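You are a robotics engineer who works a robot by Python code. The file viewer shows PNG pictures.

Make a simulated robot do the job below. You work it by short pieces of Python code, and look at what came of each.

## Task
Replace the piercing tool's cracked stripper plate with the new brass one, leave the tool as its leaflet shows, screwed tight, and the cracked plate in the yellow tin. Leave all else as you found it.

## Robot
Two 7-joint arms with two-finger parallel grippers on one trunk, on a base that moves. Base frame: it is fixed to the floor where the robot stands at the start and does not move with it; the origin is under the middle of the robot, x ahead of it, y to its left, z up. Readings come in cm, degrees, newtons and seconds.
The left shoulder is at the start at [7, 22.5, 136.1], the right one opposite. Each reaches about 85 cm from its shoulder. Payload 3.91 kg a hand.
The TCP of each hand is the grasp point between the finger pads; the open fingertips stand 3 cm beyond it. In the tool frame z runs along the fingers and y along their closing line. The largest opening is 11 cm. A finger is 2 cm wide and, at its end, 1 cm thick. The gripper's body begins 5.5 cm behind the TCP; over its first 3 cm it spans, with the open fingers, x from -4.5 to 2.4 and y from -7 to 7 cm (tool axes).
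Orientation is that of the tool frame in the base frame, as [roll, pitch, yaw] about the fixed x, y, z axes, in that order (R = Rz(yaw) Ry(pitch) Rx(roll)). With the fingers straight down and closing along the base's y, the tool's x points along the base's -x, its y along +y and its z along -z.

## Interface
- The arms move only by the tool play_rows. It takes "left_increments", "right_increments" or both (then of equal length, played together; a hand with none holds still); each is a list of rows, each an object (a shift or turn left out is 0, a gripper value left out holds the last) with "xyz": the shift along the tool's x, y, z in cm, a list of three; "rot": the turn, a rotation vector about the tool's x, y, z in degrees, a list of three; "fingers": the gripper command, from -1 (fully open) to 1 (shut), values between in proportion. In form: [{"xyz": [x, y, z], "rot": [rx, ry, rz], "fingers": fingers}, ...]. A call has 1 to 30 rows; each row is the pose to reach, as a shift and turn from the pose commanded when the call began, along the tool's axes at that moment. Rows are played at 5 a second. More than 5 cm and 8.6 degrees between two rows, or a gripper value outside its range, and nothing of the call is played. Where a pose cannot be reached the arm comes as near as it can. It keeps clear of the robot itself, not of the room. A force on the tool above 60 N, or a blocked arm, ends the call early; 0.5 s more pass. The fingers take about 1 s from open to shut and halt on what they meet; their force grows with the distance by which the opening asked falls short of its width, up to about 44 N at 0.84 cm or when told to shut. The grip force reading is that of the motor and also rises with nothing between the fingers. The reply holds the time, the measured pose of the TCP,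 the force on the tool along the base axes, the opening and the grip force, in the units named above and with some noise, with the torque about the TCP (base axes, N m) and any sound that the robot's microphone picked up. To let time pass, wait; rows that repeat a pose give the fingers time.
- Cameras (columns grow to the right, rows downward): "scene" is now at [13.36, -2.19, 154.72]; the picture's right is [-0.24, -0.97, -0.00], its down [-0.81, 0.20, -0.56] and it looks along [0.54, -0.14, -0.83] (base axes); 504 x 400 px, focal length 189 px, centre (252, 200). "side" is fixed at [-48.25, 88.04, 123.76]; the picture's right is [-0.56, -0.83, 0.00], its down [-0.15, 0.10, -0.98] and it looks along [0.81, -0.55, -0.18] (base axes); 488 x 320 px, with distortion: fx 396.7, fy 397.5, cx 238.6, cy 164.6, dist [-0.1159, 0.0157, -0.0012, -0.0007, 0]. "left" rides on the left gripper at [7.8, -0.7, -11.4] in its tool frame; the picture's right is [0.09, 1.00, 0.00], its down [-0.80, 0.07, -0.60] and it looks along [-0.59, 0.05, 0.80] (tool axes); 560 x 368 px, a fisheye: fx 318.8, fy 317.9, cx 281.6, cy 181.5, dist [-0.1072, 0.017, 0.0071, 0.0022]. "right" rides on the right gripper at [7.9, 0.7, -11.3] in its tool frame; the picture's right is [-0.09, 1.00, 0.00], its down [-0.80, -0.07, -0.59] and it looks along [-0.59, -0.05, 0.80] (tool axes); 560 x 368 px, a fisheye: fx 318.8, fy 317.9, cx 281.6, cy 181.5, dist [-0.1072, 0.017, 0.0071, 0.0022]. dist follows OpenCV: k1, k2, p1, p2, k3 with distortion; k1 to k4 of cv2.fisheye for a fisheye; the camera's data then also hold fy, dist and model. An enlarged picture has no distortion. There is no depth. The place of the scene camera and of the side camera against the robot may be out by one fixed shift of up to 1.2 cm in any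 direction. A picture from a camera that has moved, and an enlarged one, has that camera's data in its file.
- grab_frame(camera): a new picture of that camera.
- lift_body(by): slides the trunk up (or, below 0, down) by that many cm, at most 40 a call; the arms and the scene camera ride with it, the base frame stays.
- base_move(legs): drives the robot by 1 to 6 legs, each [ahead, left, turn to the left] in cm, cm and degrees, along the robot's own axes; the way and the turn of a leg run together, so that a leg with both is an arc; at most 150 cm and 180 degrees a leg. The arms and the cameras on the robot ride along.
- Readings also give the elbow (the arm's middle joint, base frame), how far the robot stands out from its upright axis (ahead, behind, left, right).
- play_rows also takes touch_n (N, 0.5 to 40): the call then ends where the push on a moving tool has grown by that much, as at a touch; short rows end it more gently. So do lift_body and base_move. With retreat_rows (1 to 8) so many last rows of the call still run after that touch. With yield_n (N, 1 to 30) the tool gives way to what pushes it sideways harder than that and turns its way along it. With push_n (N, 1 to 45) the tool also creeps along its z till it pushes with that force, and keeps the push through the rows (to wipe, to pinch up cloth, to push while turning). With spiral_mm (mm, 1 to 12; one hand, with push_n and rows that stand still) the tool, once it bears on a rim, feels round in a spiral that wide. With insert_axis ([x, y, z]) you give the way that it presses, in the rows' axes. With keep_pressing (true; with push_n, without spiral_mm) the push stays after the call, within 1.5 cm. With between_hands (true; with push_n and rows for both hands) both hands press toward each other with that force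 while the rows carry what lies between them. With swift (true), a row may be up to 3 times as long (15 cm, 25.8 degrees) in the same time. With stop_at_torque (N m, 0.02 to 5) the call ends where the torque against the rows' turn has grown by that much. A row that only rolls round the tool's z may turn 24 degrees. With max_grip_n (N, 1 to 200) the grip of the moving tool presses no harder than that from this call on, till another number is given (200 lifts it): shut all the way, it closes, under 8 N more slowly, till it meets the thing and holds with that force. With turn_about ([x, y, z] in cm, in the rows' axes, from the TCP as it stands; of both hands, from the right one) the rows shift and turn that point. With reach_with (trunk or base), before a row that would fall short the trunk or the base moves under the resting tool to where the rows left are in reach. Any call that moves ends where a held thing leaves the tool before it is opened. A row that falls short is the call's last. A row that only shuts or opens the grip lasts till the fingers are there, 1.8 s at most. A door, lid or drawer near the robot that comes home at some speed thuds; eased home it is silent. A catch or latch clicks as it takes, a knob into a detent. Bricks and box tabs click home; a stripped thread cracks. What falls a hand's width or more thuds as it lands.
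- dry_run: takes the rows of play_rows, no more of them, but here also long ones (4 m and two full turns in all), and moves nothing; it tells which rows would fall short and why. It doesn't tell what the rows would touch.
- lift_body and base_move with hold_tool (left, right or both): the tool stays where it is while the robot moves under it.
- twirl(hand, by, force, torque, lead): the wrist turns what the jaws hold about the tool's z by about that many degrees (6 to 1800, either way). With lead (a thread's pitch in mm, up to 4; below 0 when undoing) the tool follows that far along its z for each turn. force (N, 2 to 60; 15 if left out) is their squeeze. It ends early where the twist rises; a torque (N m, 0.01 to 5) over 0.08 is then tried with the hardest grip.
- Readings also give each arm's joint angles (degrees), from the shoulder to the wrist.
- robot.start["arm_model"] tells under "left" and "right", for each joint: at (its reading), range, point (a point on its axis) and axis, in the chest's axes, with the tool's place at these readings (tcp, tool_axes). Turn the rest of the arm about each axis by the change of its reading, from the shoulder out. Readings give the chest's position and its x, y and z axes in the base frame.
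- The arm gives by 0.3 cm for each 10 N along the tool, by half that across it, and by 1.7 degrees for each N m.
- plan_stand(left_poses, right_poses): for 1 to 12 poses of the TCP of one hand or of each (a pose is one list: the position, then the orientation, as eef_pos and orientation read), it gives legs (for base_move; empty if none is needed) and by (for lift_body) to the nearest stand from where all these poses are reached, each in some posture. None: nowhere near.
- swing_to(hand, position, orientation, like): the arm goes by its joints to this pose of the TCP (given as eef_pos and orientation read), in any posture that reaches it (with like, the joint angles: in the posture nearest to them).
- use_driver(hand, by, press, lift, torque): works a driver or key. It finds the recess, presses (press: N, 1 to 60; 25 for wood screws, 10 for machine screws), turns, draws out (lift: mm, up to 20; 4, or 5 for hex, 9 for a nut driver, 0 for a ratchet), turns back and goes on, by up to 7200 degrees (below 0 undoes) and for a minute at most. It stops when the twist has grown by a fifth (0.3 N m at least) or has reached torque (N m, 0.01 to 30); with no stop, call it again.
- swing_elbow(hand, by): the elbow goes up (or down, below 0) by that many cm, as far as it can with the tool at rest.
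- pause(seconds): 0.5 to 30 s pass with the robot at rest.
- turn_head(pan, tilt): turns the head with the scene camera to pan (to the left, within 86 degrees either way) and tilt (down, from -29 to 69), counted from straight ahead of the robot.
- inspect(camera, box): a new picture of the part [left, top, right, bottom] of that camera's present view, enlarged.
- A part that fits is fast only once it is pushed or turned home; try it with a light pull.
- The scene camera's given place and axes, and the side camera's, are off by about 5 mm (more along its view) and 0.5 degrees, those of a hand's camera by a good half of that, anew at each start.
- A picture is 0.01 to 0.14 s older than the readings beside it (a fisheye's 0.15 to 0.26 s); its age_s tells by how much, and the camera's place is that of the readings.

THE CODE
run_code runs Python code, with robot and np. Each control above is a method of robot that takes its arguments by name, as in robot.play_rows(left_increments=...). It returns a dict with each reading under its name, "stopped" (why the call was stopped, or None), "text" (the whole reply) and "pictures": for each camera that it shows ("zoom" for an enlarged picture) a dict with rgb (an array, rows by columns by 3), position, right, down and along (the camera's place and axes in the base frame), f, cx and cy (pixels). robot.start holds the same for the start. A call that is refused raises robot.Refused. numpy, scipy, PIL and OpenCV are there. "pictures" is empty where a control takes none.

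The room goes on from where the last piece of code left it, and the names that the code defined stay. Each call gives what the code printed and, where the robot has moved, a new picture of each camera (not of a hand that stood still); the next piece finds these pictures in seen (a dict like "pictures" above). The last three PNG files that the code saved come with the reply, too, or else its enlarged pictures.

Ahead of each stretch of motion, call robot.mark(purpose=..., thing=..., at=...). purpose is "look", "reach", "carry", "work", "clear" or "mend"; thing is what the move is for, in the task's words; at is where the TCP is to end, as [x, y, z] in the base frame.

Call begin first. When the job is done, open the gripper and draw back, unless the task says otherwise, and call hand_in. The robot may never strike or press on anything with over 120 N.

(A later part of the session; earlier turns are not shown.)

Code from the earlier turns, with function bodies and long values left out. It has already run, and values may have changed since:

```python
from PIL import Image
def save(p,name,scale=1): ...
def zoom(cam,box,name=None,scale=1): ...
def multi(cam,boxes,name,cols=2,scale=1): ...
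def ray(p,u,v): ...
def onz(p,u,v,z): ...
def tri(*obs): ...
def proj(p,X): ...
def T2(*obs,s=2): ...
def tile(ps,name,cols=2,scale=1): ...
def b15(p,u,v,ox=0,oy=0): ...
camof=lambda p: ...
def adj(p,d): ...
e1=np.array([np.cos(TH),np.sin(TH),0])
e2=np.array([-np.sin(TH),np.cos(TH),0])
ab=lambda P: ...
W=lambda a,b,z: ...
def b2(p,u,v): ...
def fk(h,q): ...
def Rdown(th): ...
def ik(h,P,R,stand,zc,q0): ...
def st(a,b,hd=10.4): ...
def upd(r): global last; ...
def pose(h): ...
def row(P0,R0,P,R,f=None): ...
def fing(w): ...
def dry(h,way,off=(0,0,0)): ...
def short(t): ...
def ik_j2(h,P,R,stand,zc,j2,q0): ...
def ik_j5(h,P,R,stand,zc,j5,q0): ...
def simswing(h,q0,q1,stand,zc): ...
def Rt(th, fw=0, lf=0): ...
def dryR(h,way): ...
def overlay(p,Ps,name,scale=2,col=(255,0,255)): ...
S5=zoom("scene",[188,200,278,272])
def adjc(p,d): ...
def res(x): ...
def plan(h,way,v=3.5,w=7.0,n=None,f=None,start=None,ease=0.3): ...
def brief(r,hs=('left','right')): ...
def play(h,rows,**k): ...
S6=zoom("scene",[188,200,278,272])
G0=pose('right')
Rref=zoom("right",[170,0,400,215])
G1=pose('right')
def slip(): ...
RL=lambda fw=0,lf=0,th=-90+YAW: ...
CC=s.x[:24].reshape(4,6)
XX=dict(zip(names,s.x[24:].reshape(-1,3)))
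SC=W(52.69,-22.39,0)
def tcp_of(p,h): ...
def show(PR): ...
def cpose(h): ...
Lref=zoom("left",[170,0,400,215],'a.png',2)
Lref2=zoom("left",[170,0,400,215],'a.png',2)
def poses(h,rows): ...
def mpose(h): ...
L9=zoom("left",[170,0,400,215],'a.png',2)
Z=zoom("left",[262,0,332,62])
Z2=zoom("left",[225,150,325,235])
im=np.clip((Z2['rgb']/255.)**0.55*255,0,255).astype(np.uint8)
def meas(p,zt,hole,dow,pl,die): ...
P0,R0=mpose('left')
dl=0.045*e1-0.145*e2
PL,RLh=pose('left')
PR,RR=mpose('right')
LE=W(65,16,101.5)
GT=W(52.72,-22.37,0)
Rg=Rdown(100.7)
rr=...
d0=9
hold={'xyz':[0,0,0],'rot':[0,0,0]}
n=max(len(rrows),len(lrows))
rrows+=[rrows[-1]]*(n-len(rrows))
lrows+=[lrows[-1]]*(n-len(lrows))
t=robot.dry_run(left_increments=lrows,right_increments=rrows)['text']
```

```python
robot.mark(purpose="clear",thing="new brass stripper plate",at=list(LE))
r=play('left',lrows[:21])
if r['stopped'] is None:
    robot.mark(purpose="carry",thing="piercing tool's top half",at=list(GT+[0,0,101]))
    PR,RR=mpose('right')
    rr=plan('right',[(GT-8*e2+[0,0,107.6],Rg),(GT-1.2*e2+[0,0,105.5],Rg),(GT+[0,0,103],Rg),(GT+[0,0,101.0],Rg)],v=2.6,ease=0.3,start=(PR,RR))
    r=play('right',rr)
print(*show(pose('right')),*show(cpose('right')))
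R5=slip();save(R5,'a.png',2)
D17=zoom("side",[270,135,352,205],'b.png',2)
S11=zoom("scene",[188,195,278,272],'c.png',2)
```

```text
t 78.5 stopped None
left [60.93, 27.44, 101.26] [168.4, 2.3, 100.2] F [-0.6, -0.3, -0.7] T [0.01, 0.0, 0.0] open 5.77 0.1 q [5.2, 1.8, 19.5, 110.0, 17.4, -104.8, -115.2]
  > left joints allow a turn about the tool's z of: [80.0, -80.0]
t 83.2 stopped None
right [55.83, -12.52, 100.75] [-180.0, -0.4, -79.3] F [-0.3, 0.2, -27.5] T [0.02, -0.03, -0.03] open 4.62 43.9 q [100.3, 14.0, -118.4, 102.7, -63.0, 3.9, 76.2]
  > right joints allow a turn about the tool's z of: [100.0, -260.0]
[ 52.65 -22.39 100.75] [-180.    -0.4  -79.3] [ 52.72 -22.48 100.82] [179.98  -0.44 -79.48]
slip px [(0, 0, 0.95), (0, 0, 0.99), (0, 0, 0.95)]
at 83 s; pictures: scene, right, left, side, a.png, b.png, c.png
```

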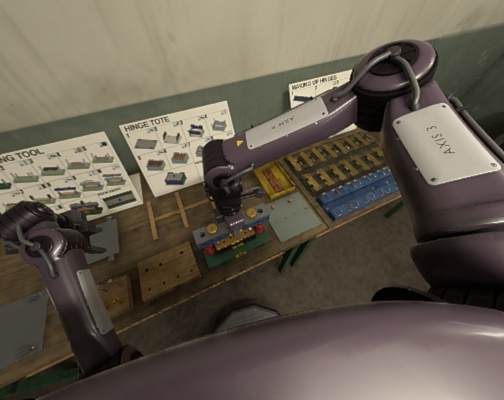

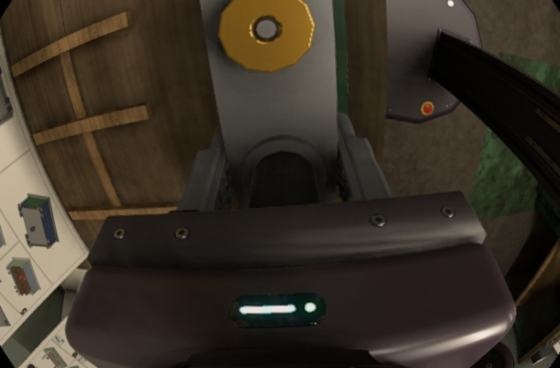

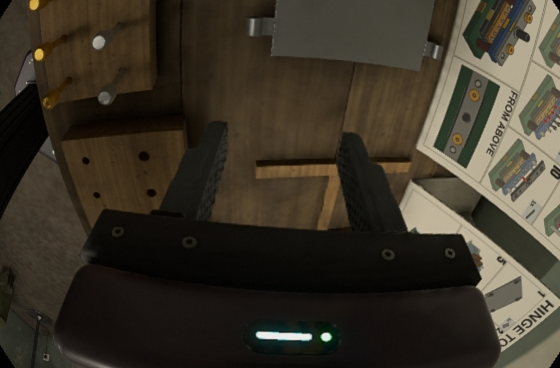

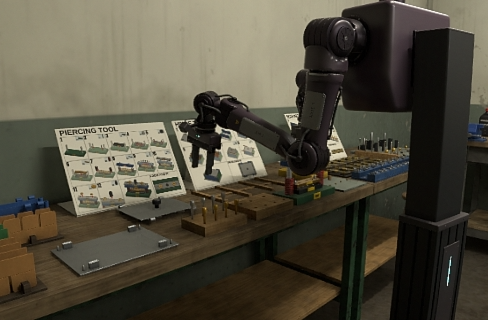

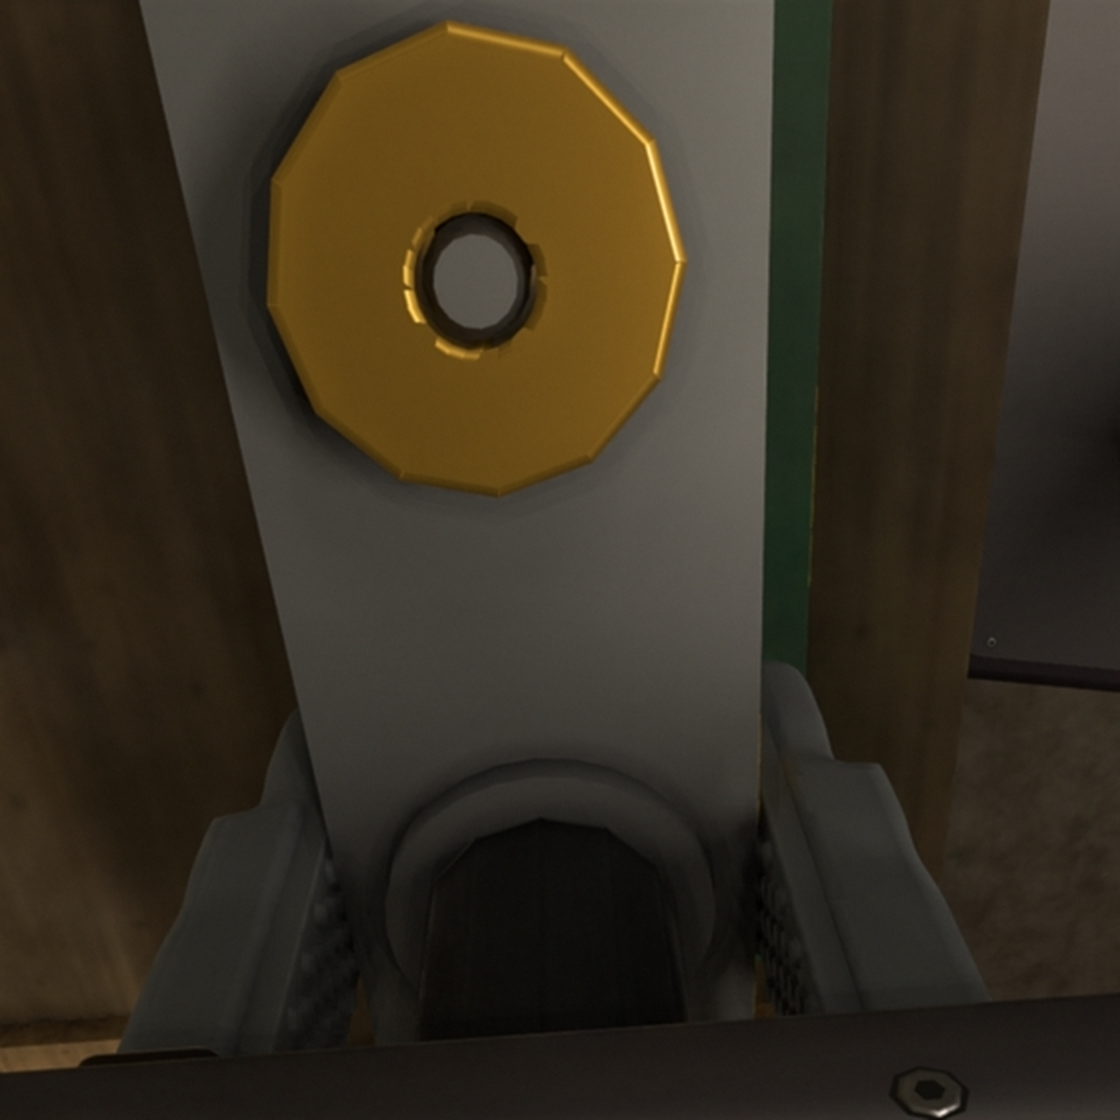

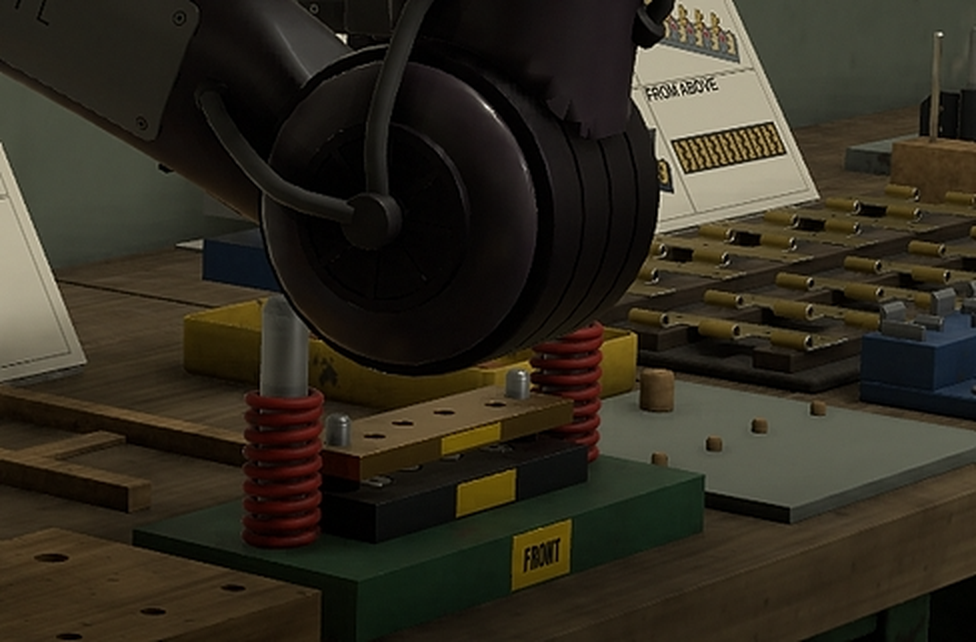

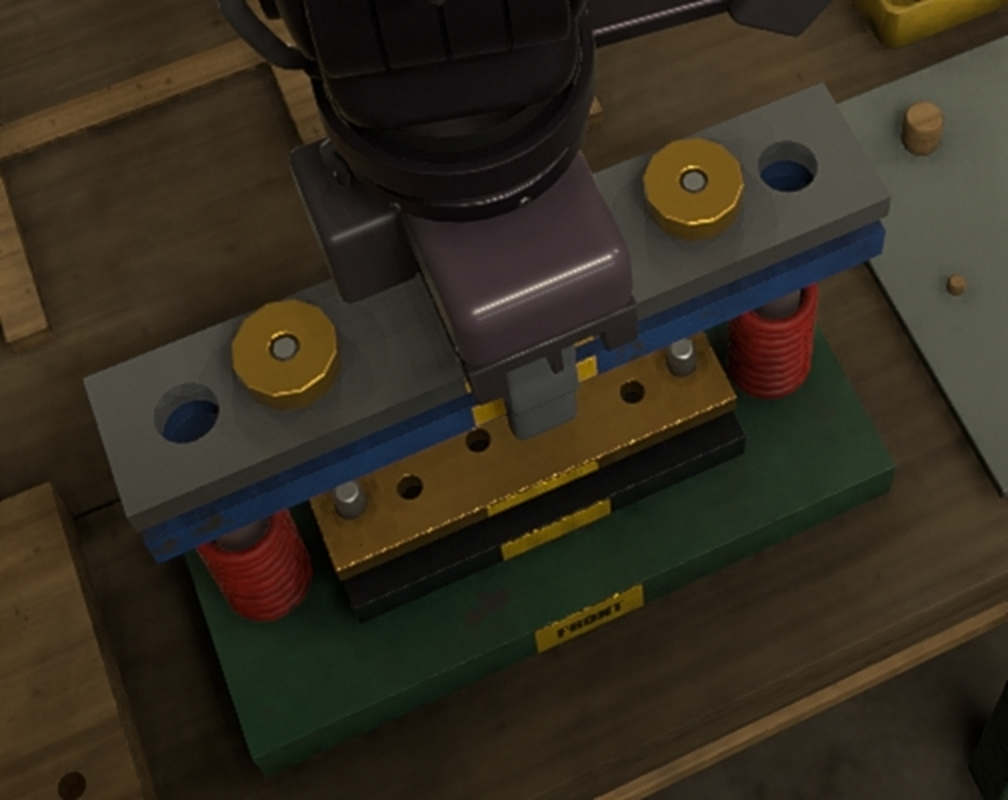

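```python
def rel(p,top,base,zt):
    pa=adjc(p,CC[0]);T=np.array([ab(onz(*b2(pa,*uv),zt)) for uv in top]);B=np.array([ab(onz(*b2(pa,*uv),XX['base FL'][2])) for uv in base])
    yaw=lambda A,Bb:np.degrees(np.arctan2(-(A-Bb)[0],(A-Bb)[1]))
    print('rel',(T.mean(0)-B.mean(0))[:2],'yaw',yaw(T[0]+T[1],T[2]+T[3])-yaw(B[0],B[1]),'len',np.linalg.norm(T[0]-T[2]),B.mean(0))
rel(S6,[(113,579),(68,437),(886,250),(819,132)],[(219,776),(908,464)],97.17)
rel(S5,[(107,581),(62,440),(881,253),(813,135)],[(213,779),(902,466)],97.17)
for dz in (4.25,4.4): rel(S11,[(131,514),(84,378),(889,198),(824,85)],[(256,757),(893,465)],97.17+dz)
# base front edge and label in the right hand camera, now and when seated
Image.fromarray(np.hstack([np.clip((q['rgb'][:, 340:460]/255.)**0.6*255,0,255).astype(np.uint8) for q in (Rref,R5)])).resize((720,1680),Image.LANCZOS).crop((0,0,720,1100)).save('a.png')
```

```text
rel [5.5  0.02] yaw 0.0471989279215444 len 24.016974608209143 [ 47.23 -22.38  87.41]
rel [ 5.48 -0.02] yaw -0.0965324116897936 len 23.98437894903446 [ 47.25 -22.38  87.41]
rel [ 5.56 -0.16] yaw -0.247404598547389 len 23.963918025249804 [ 47.21 -22.41  87.41]
rel [ 5.49 -0.14] yaw -0.24740459854739016 len 23.895835661924565 [ 47.21 -22.41  87.41]
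at 83 s; pictures: a.png
```

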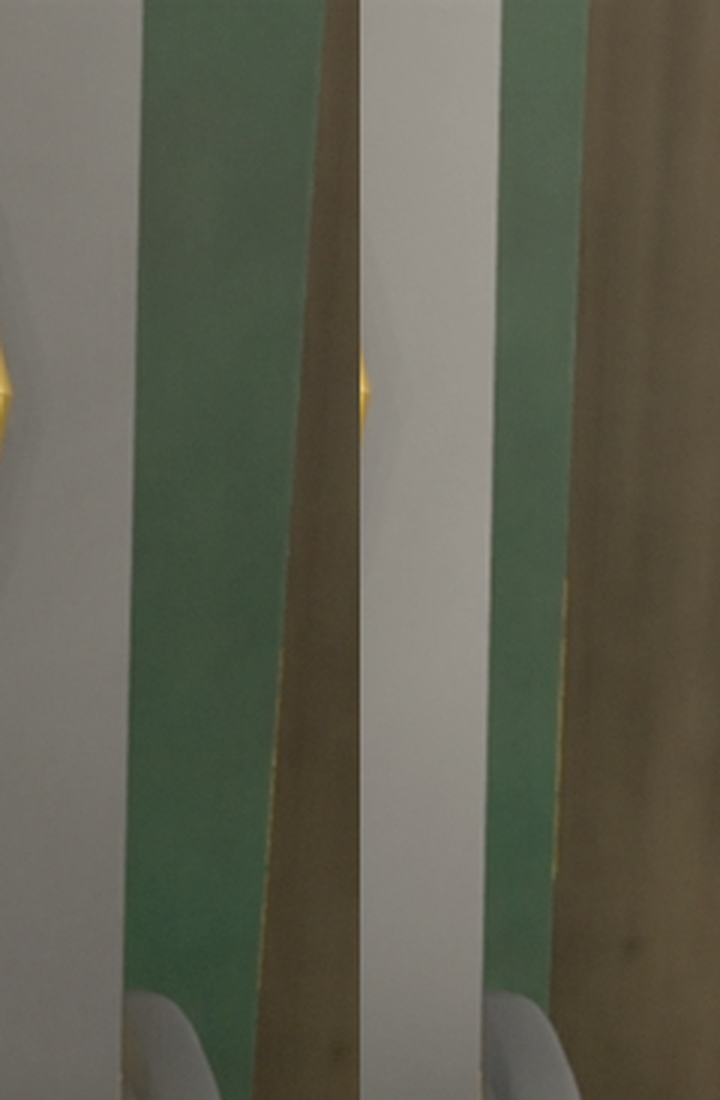

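```python
for p,e,l in [(Rref,[(448,0),(426,330)],[(433.5,216.7),(426,330)]),(R5,[(416,0),(403,330)],[(408.7,193),(404.7,292.7)])]:
    pa=adjc(p,CC[3]);T=ab(tcp_of(p,'right')[0]);Ee=np.array([ab(onz(pa,*uv,87.41)) for uv in e]);Lb=np.array([ab(onz(pa,*uv,87.41)) for uv in l])
    print('a',T[0]-Ee[:,0],'b',T[1]-Lb[:,1].mean(),'yaw',show(tcp_of(p,'right'))[1][2]-np.degrees(np.arctan2(-(Ee[1]-Ee[0])[0],(Ee[1]-Ee[0])[1])))
robot.mark(purpose="work",thing="piercing tool's top half",at=list(GT+[0,0,96.4]))
P0,R0=mpose('right');dl=0.02*e1+0.13*e2;Rg=Rdown(100.7)
r=play('right',[row(P0,R0,P0+dl-[0,0,z],Rg) for z in (0.05,0.15,0.3,0.5,0.7,0.9,1.15,1.45,1.8,2.1)],touch_n=12)
print(*show(pose('right')),*show(cpose('right')))
S12=zoom("scene",[188,195,278,272],'c.png',2)
D18=zoom("side",[270,135,352,205],'b.png',2)
```

```text
a [5.45 5.46] b 0.186709579203729 yaw -79.37327828820719
a [5.49 5.48] b 0.00507576785936692 yaw -79.45759797690174
t 86.4 stopped None
right [55.86, -12.47, 98.87] [180.0, -0.1, -79.4] F [0.7, -1.1, -26.7] T [-0.02, -0.02, 0.04] open 4.62 44.1 q [96.1, 13.2, -119.5, 99.9, -61.3, 0.8, 74.5]
  > right joints allow a turn about the tool's z of: [110.0, -260.0]
[ 52.69 -22.35  98.87] [180.   -0.1 -79.4] [ 52.69 -22.14  98.68] [179.95  -0.02 -79.28]
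at 86 s; pictures: scene, right, side, c.png, b.png
```

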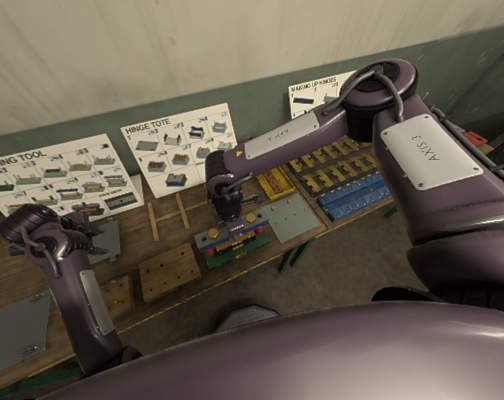

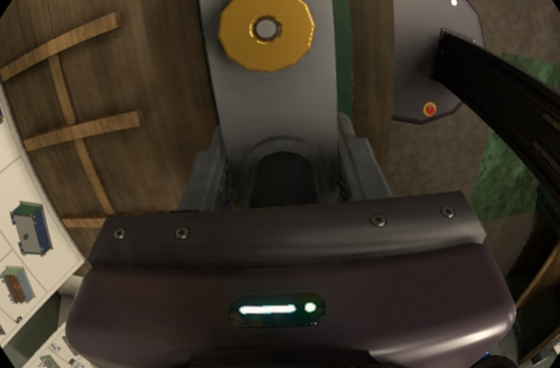

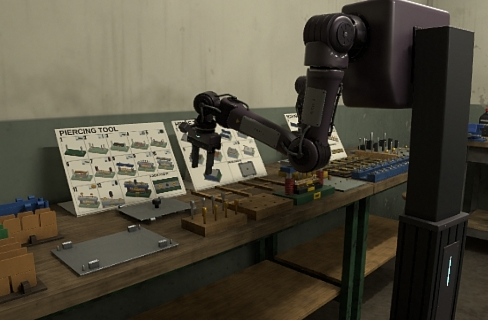

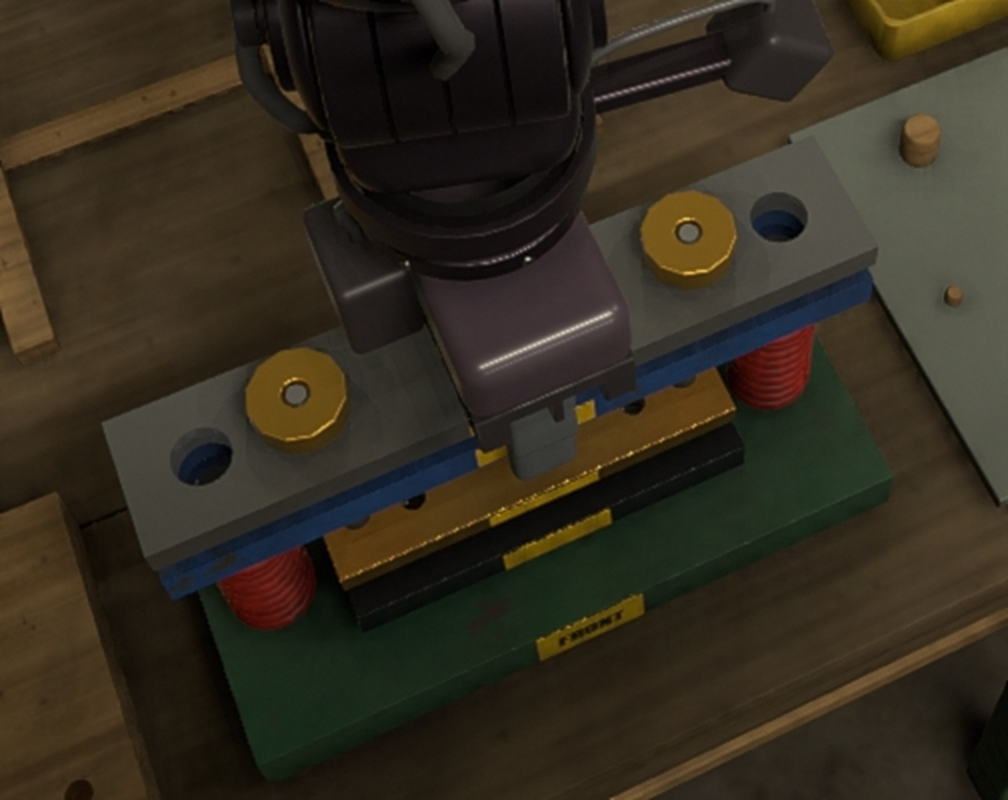

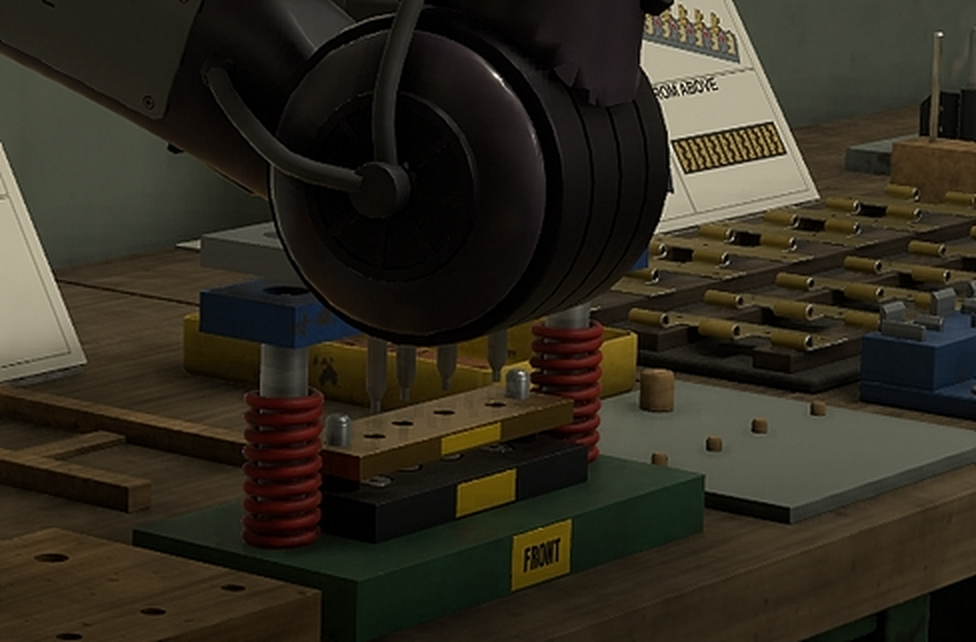

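```python
P0,R0=mpose('right')
r=play('right',[row(P0,R0,P0-[0,0,z],R0) for z in (0.2,0.5,0.8,1.1,1.4,1.7,2.0,2.2,2.4,2.55,2.7,2.85)],touch_n=18)
print(*show(pose('right')),*show(cpose('right')))
D19=zoom("side",[270,135,352,205],'b.png',2)
```

```text
t 89.1 stopped None
right [55.94, -12.38, 96.57] [180.0, 0.0, -79.4] F [-1.0, -1.0, -10.5] T [-0.05, 0.09, 0.03] open 4.62 43.9 q [93.1, 12.2, -121.0, 96.9, -59.5, -0.8, 72.7]
  > right joints allow a turn about the tool's z of: [110.0, -260.0]
[ 52.79 -22.27  96.57] [180.    0.  -79.4] [ 52.77 -22.27  96.36] [179.97  -0.11 -79.39]
at 89 s; pictures: scene, right, side, b.png
```

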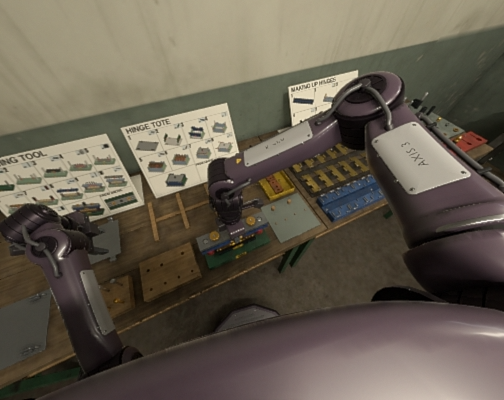

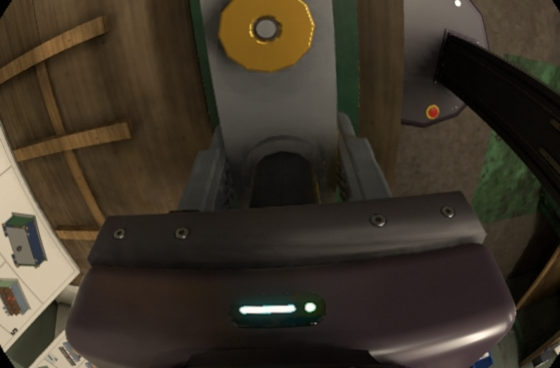

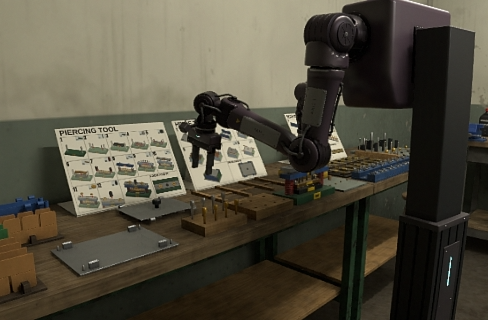

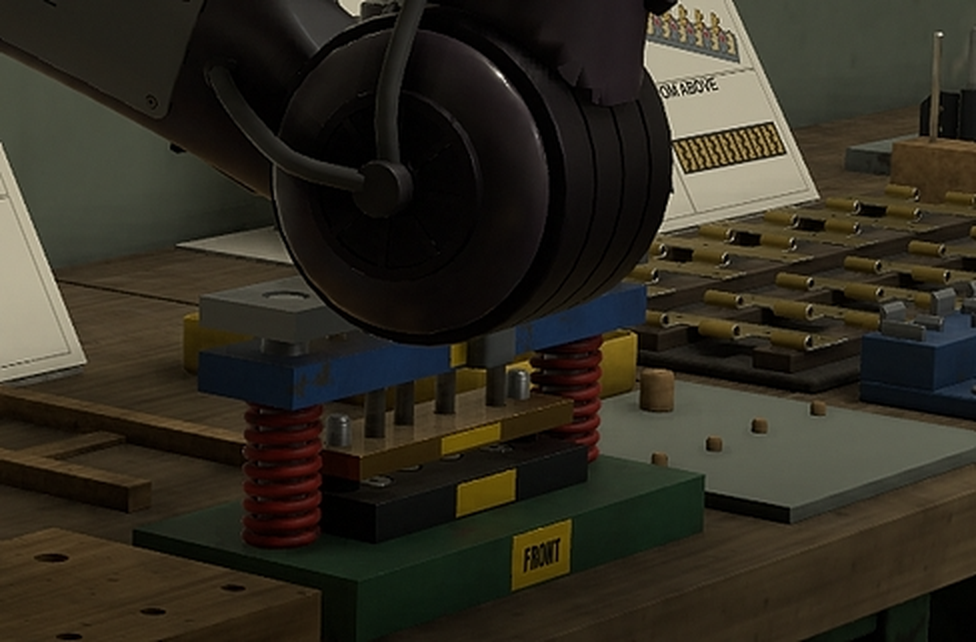

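```python
SH=W(52.73,-22.34,101.7)
robot.mark(purpose="reach",thing="piercing tool's shank",at=list(SH))
P0,R0=mpose('right');Rg=Rdown(100.7)
rows=[row(P0,R0,P0+[0,0,z],R0,fing(5.8)) for z in (0.05,0.2,0.4,0.6)]
rows+=[row(P0,R0,P0+(SH-P0)*u-[0,0,0]+[0,0,0.45],Rg,fing(f)) for u,f in [(0.2,5.8),(0.45,5.8),(0.7,5.8),(0.9,5.0),(1,4.0),(1,3.6)]]
r=play('right',rows)
print(*show(pose('right')),*show(cpose('right')))
R6=zoom("right",[170,0,400,215],'a.png',2)
S13=zoom("scene",[188,195,278,272],'c.png',2)
```

```text
t 93.4 stopped None
right [55.87, -12.43, 101.61] [-179.8, 0.4, -79.3] F [-1.1, -0.4, 0.2] T [-0.01, 0.01, 0.01] open 3.61 0.0 q [98.0, 15.3, -116.3, 101.9, -64.4, 2.6, 74.5]
  > right joints allow a turn about the tool's z of: [100.0, -260.0]
[ 52.71 -22.31 101.61] [-179.8    0.4  -79.3] [ 52.68 -22.21 101.59] [-179.97    0.38  -79.35]
at 93 s; pictures: scene, right, side, a.png, c.png
```

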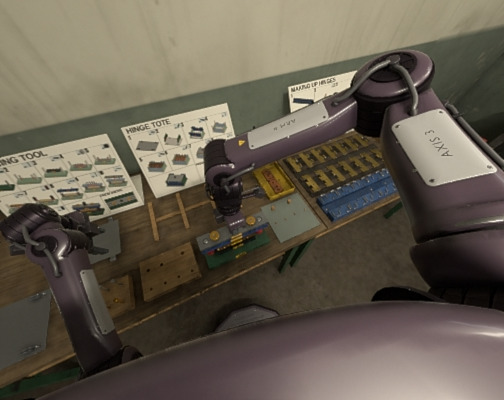

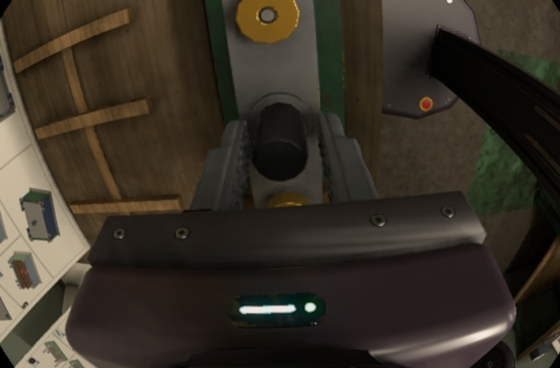

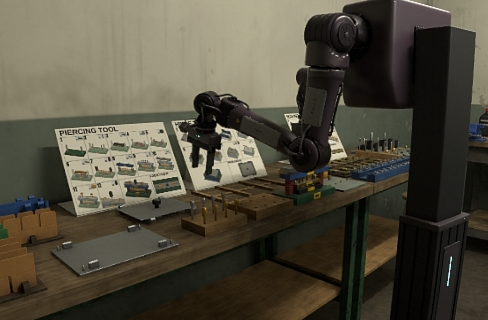

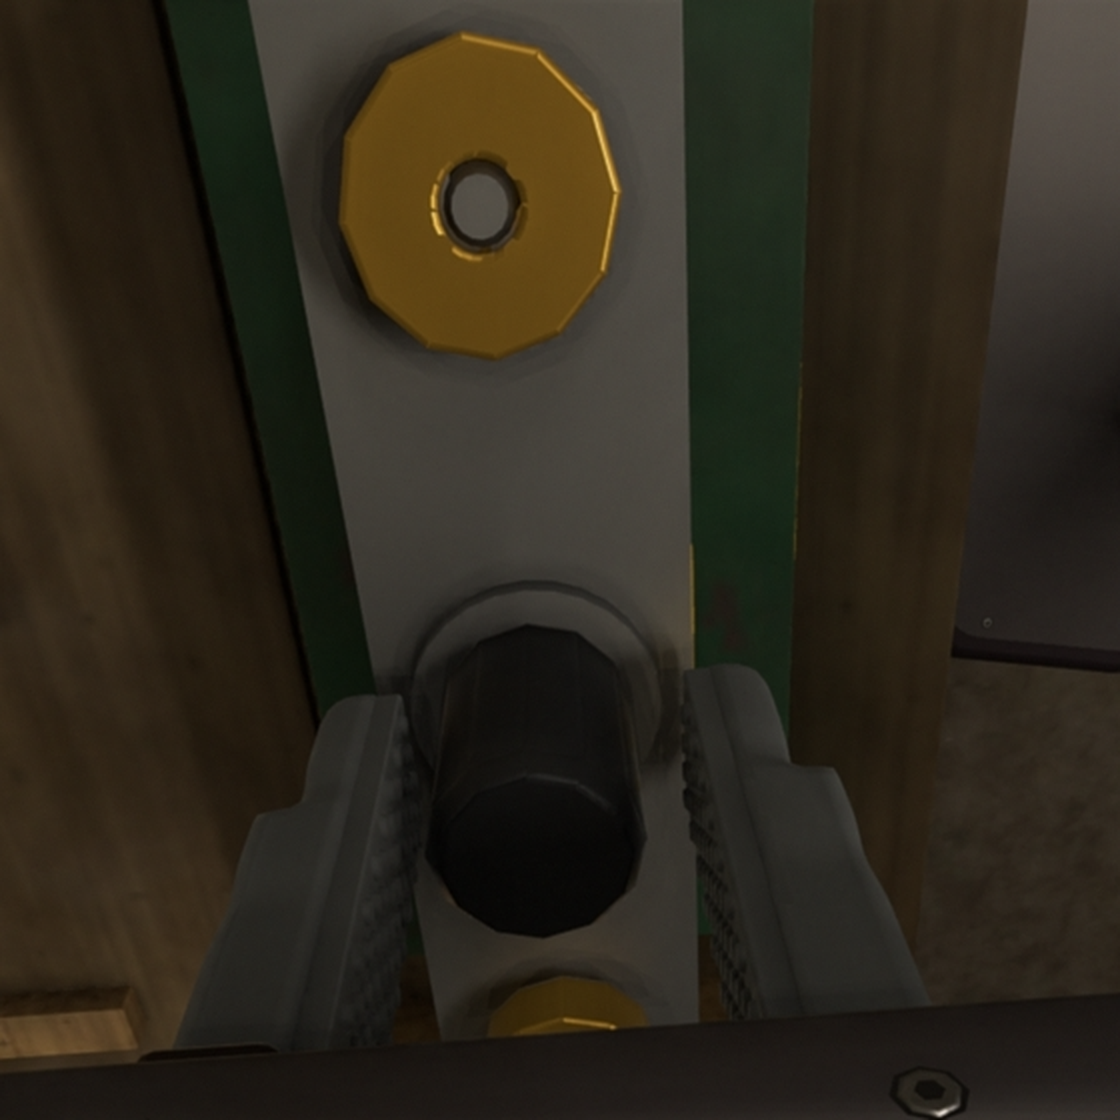

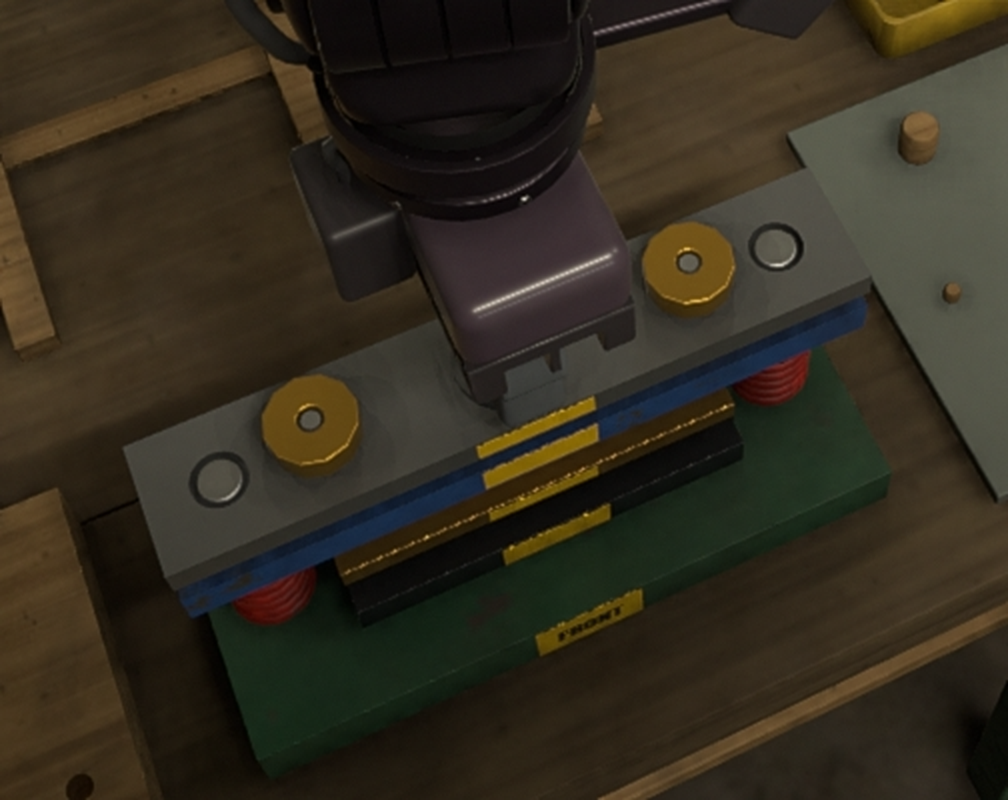

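```python
robot.mark(purpose="work",thing="piercing tool's shank",at=list(SH))
r=upd(robot.twirl(hand="right",by=45,force=15,torque=0.2,lead=1.0));brief(r,('right',))
print(*show(pose('right')),*show(cpose('right')))
R7=zoom("right",[170,0,400,215],'a.png',2)
```

```text
t 105.5 stopped the twist at the wrist rose to the torque asked for
right [55.91, -12.43, 101.75] [179.9, 0.1, -94.2] F [-0.2, -0.3, -0.4] T [-0.02, -0.04, 0.0] open 4.16 0.2 q [95.7, 15.9, -113.4, 101.1, -67.4, 1.3, 88.0]
  > fingers rolled: 2.0
  > strokes: 2
  > stopped: the twist at the wrist rose to the torque asked for
[ 52.75 -22.32 101.75] [179.9   0.1 -94.2] [ 52.75 -22.2  101.68] [179.86   0.07 -94.07]
at 105 s; pictures: scene, right, side, a.png
```

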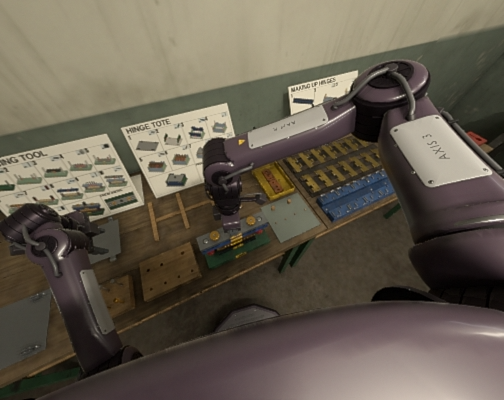

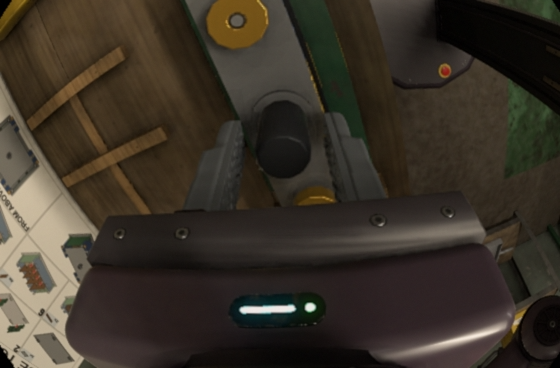

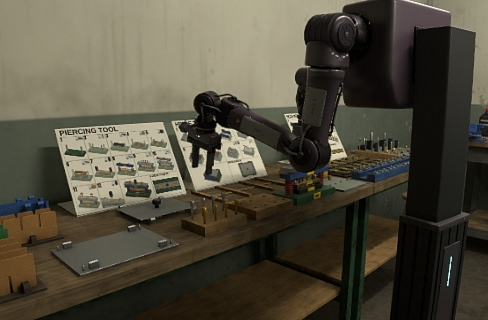

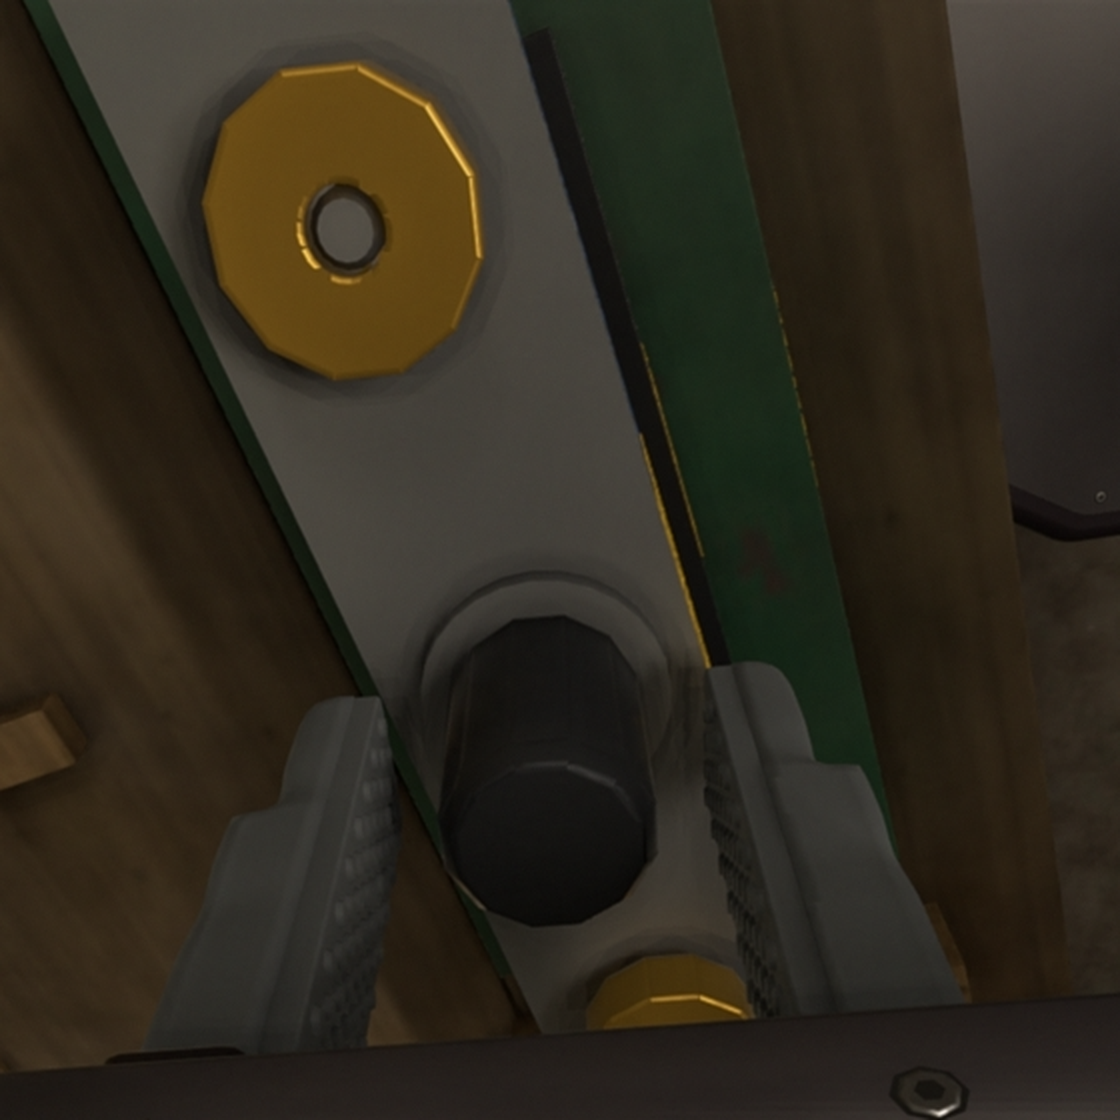

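```python
def trynut(b,nm,f0):
    N=W(52.77,b,100.8);Rn=Rdown(85.7)
    robot.mark(purpose="reach",thing=nm,at=list(N))
    st0=mpose('right');rows=plan('right',[(N,Rn)],v=2.4,ease=0.35,start=st0)
    for i,rw in enumerate(rows): rw['fingers']=fing(5.0)
    rows=[row(*st0,*st0,fing(5.0))]*(2 if f0<4 else 0)+rows
    rows+=[dict(rows[-1],fingers=1)]
    r=play('right',rows,max_grip_n=20)
    if r['stopped']: return
    a=zoom("right",[200,60,360,215])
    robot.mark(purpose="work",thing=nm,at=list(N))
    r=play('right',[{'rot':[0,0,k]} for k in (1,2,3,4,6,8,10)],stop_at_torque=0.2)
    return a,zoom("right",[200,60,360,215])
o=trynut(-28.76,"right thumb nut",4.16)
if o: tile(o,'a.png')
```

```text
t 108.6 stopped None
right [56.94, -18.82, 100.74] [-180.0, 0.1, -94.1] F [0.2, -1.5, 0.0] T [0.03, -0.03, 0.03] open 2.88 16.8 q [97.4, 26.0, -117.5, 104.6, -64.7, 0.4, 80.8]
  > right joints allow a turn about the tool's z of: [100.0, -260.0]
t 111.1 stopped None
right [56.96, -18.82, 100.74] [179.8, 0.0, -103.8] F [-2.7, 1.0, 0.9] T [-0.01, -0.01, 0.16] open 2.88 16.8 q [96.1, 26.6, -115.9, 104.2, -66.1, -0.3, 89.8]
  > right joints allow a turn about the tool's z of: [90.0, -270.0]
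tile 560 560
at 111 s; pictures: scene, right, side, a.png
```

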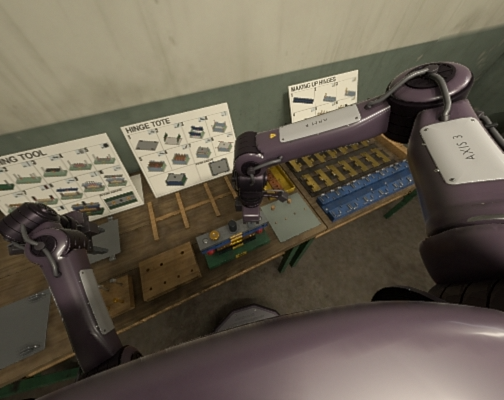

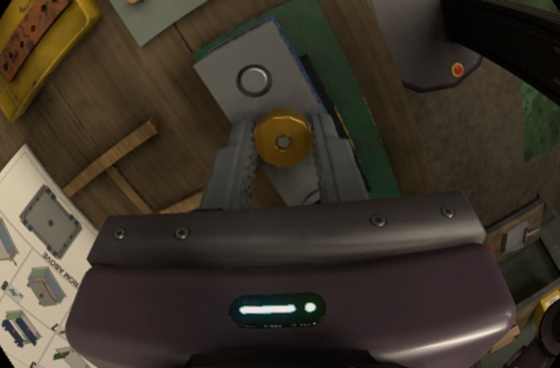

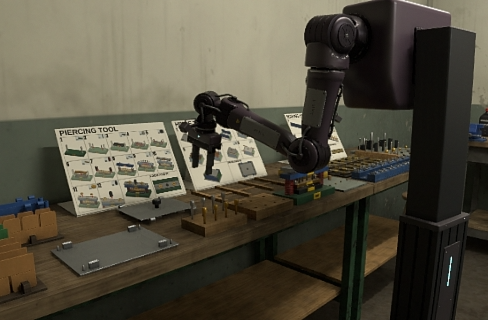

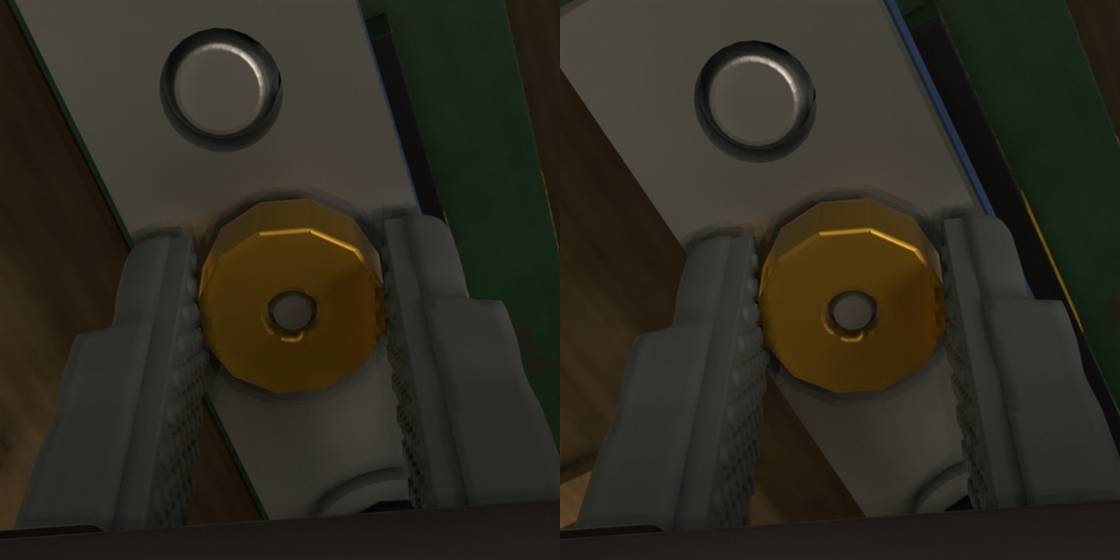

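```python
r=play('right',[{'rot':[0,0,k]} for k in (1.5,3,5,7,9,11,13,15)],stop_at_torque=0.08)
b=zoom("right",[200,60,360,215]);tile([o[1],b],'a.png')
```

```text
t 112.9 stopped None
right [56.94, -18.82, 100.74] [179.9, 0.1, -118.9] F [-2.6, -2.3, 0.3] T [-0.14, 0.02, 0.15] open 2.88 16.8 q [94.1, 27.4, -113.4, 104.0, -68.0, -1.7, 104.1]
  > right joints allow a turn about the tool's z of: [70.0, -290.0]
tile 560 560
at 113 s; pictures: scene, right, side, a.png
```

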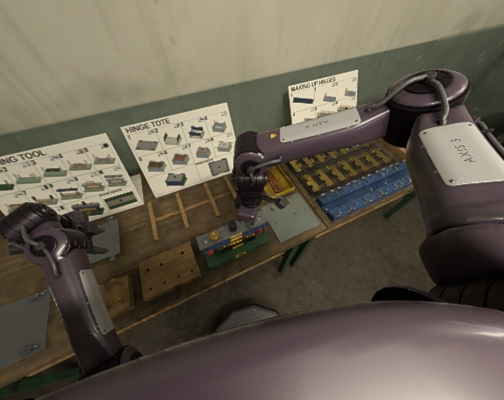

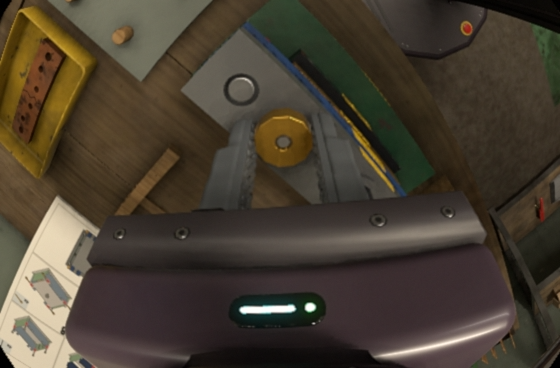

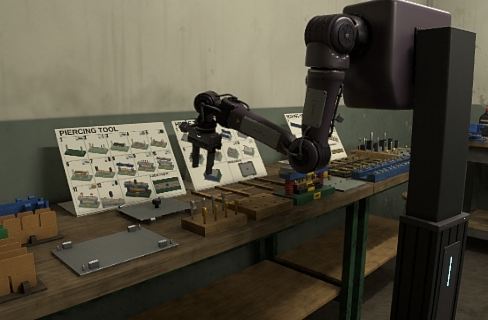

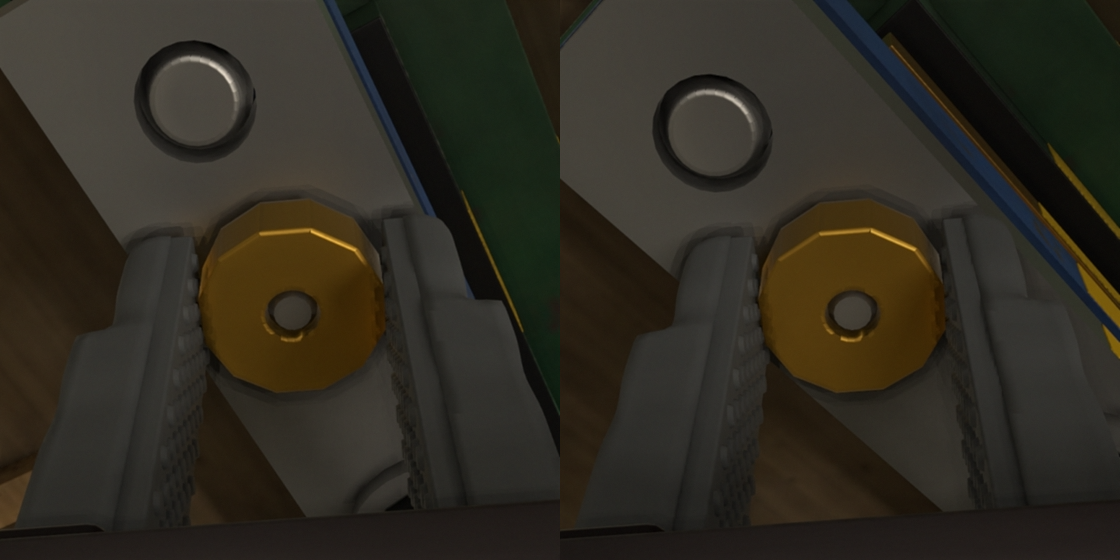

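```python
r=play('right',[{'rot':[0,0,float(k)]} for k in np.arange(3,61,3)],stop_at_torque=0.08)
c=zoom("right",[200,60,360,215]);tile([b,c],'a.png')
```

```text
t 118.7 stopped stopped in row 15 (right hand): the torque grew by the amount asked; the commanded pose is now the measured one
right [56.91, -18.78, 100.73] [179.9, -0.1, -162.8] F [-1.4, 1.0, 0.1] T [-0.01, 0.01, -0.08] open 2.88 17.0 q [88.4, 28.7, -107.4, 102.6, -72.4, -5.4, 145.7]
  > right joints allow a turn about the tool's z of: [30.0, -330.0]
  > stopped in row 15 (right hand): the torque grew by the amount asked; the commanded pose is now the measured one
tile 560 560
at 119 s; pictures: scene, right, side, a.png
```

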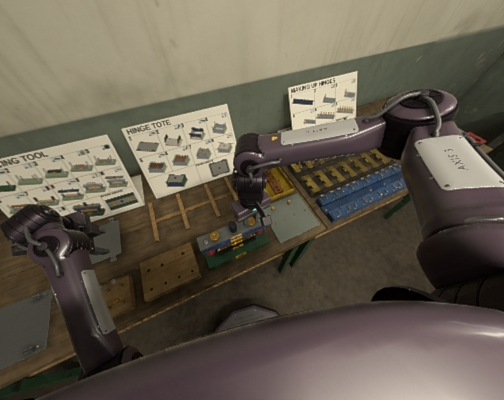

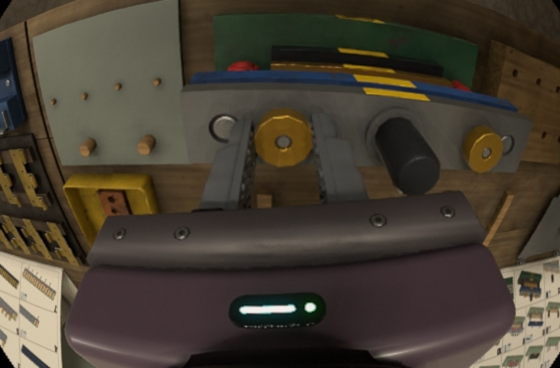

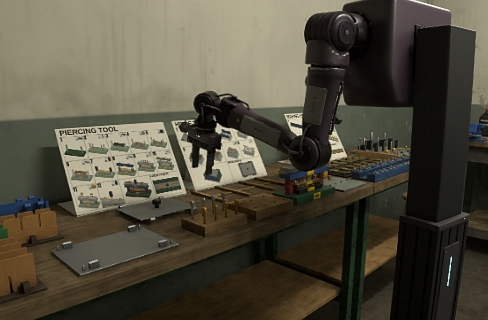

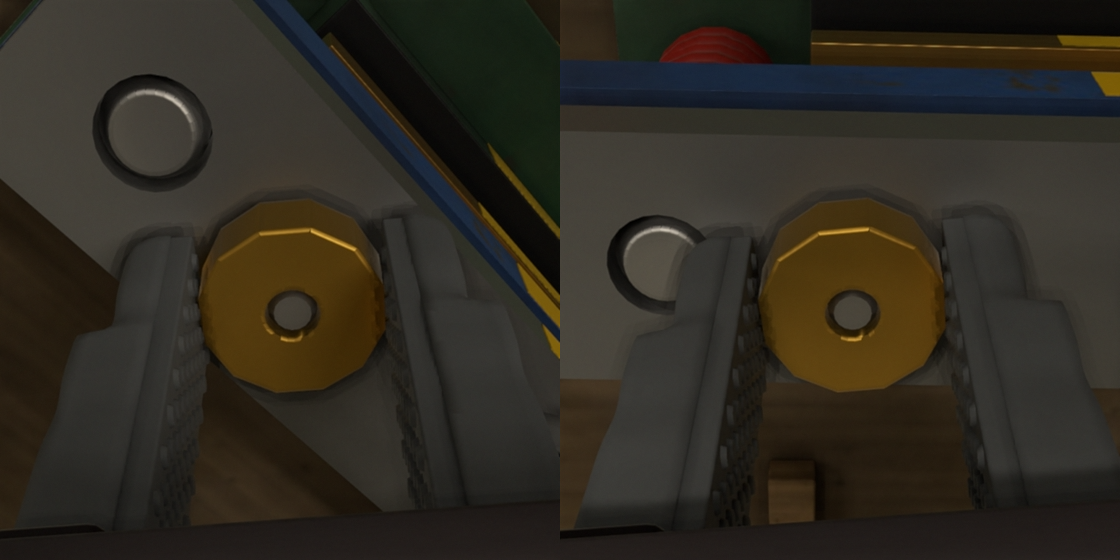

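```python
SH=W(52.77,-22.34,101.6);Rn=Rdown(85.7)
robot.mark(purpose="reach",thing="piercing tool's shank",at=list(SH))
P0,R0=mpose('right');th0=17.2
rows=[row(P0,R0,P0,R0,fing(4.8))]*2
rows+=[row(P0,R0,P0+(SH-P0)*u,Rdown(th0+(85.7-th0)*k),fing(4.8)) for k,u in [(.08,0),(.2,0),(.32,0),(.44,.01),(.56,.04),(.68,.1),(.8,.22),(.9,.42),(.97,.66),(1,.88),(1,1)]]
# finger clearance to nut and shank
cl=[]
for P,R in poses('right',rows):
    cs=[P+R@[x,y,0] for x in(-1,0,1) for y in(-3.9,-2.4,2.4,3.9)]
    cl.append(min(min(np.hypot(*(c-XX['shank'])[:2])-1.27,np.hypot(*(c-XX['nutR'])[:2])-1.52) for c in cs))
print(np.round(cl,1))
if min(cl)>0.4:
    rows+=[dict(rows[-1],fingers=1)]
    r=play('right',rows,max_grip_n=32)
    if r['stopped'] is None:
        a=zoom("right",[200,60,360,215])
        robot.mark(purpose="work",thing="piercing tool's shank",at=list(SH))
        r=play('right',[{'rot':[0,0,float(k)]} for k in [1,2,3.5,5]+list(np.arange(8,72,4))],stop_at_torque=0.35)
        tile([a,zoom("right",[200,60,360,215])],'a.png')
```

```text
[0.8 0.8 0.8 0.8 0.8 0.7 0.6 0.4 0.1 0.4 0.8 1.  1.1]
at 119 s; pictures: none, as the robot has not moved
```

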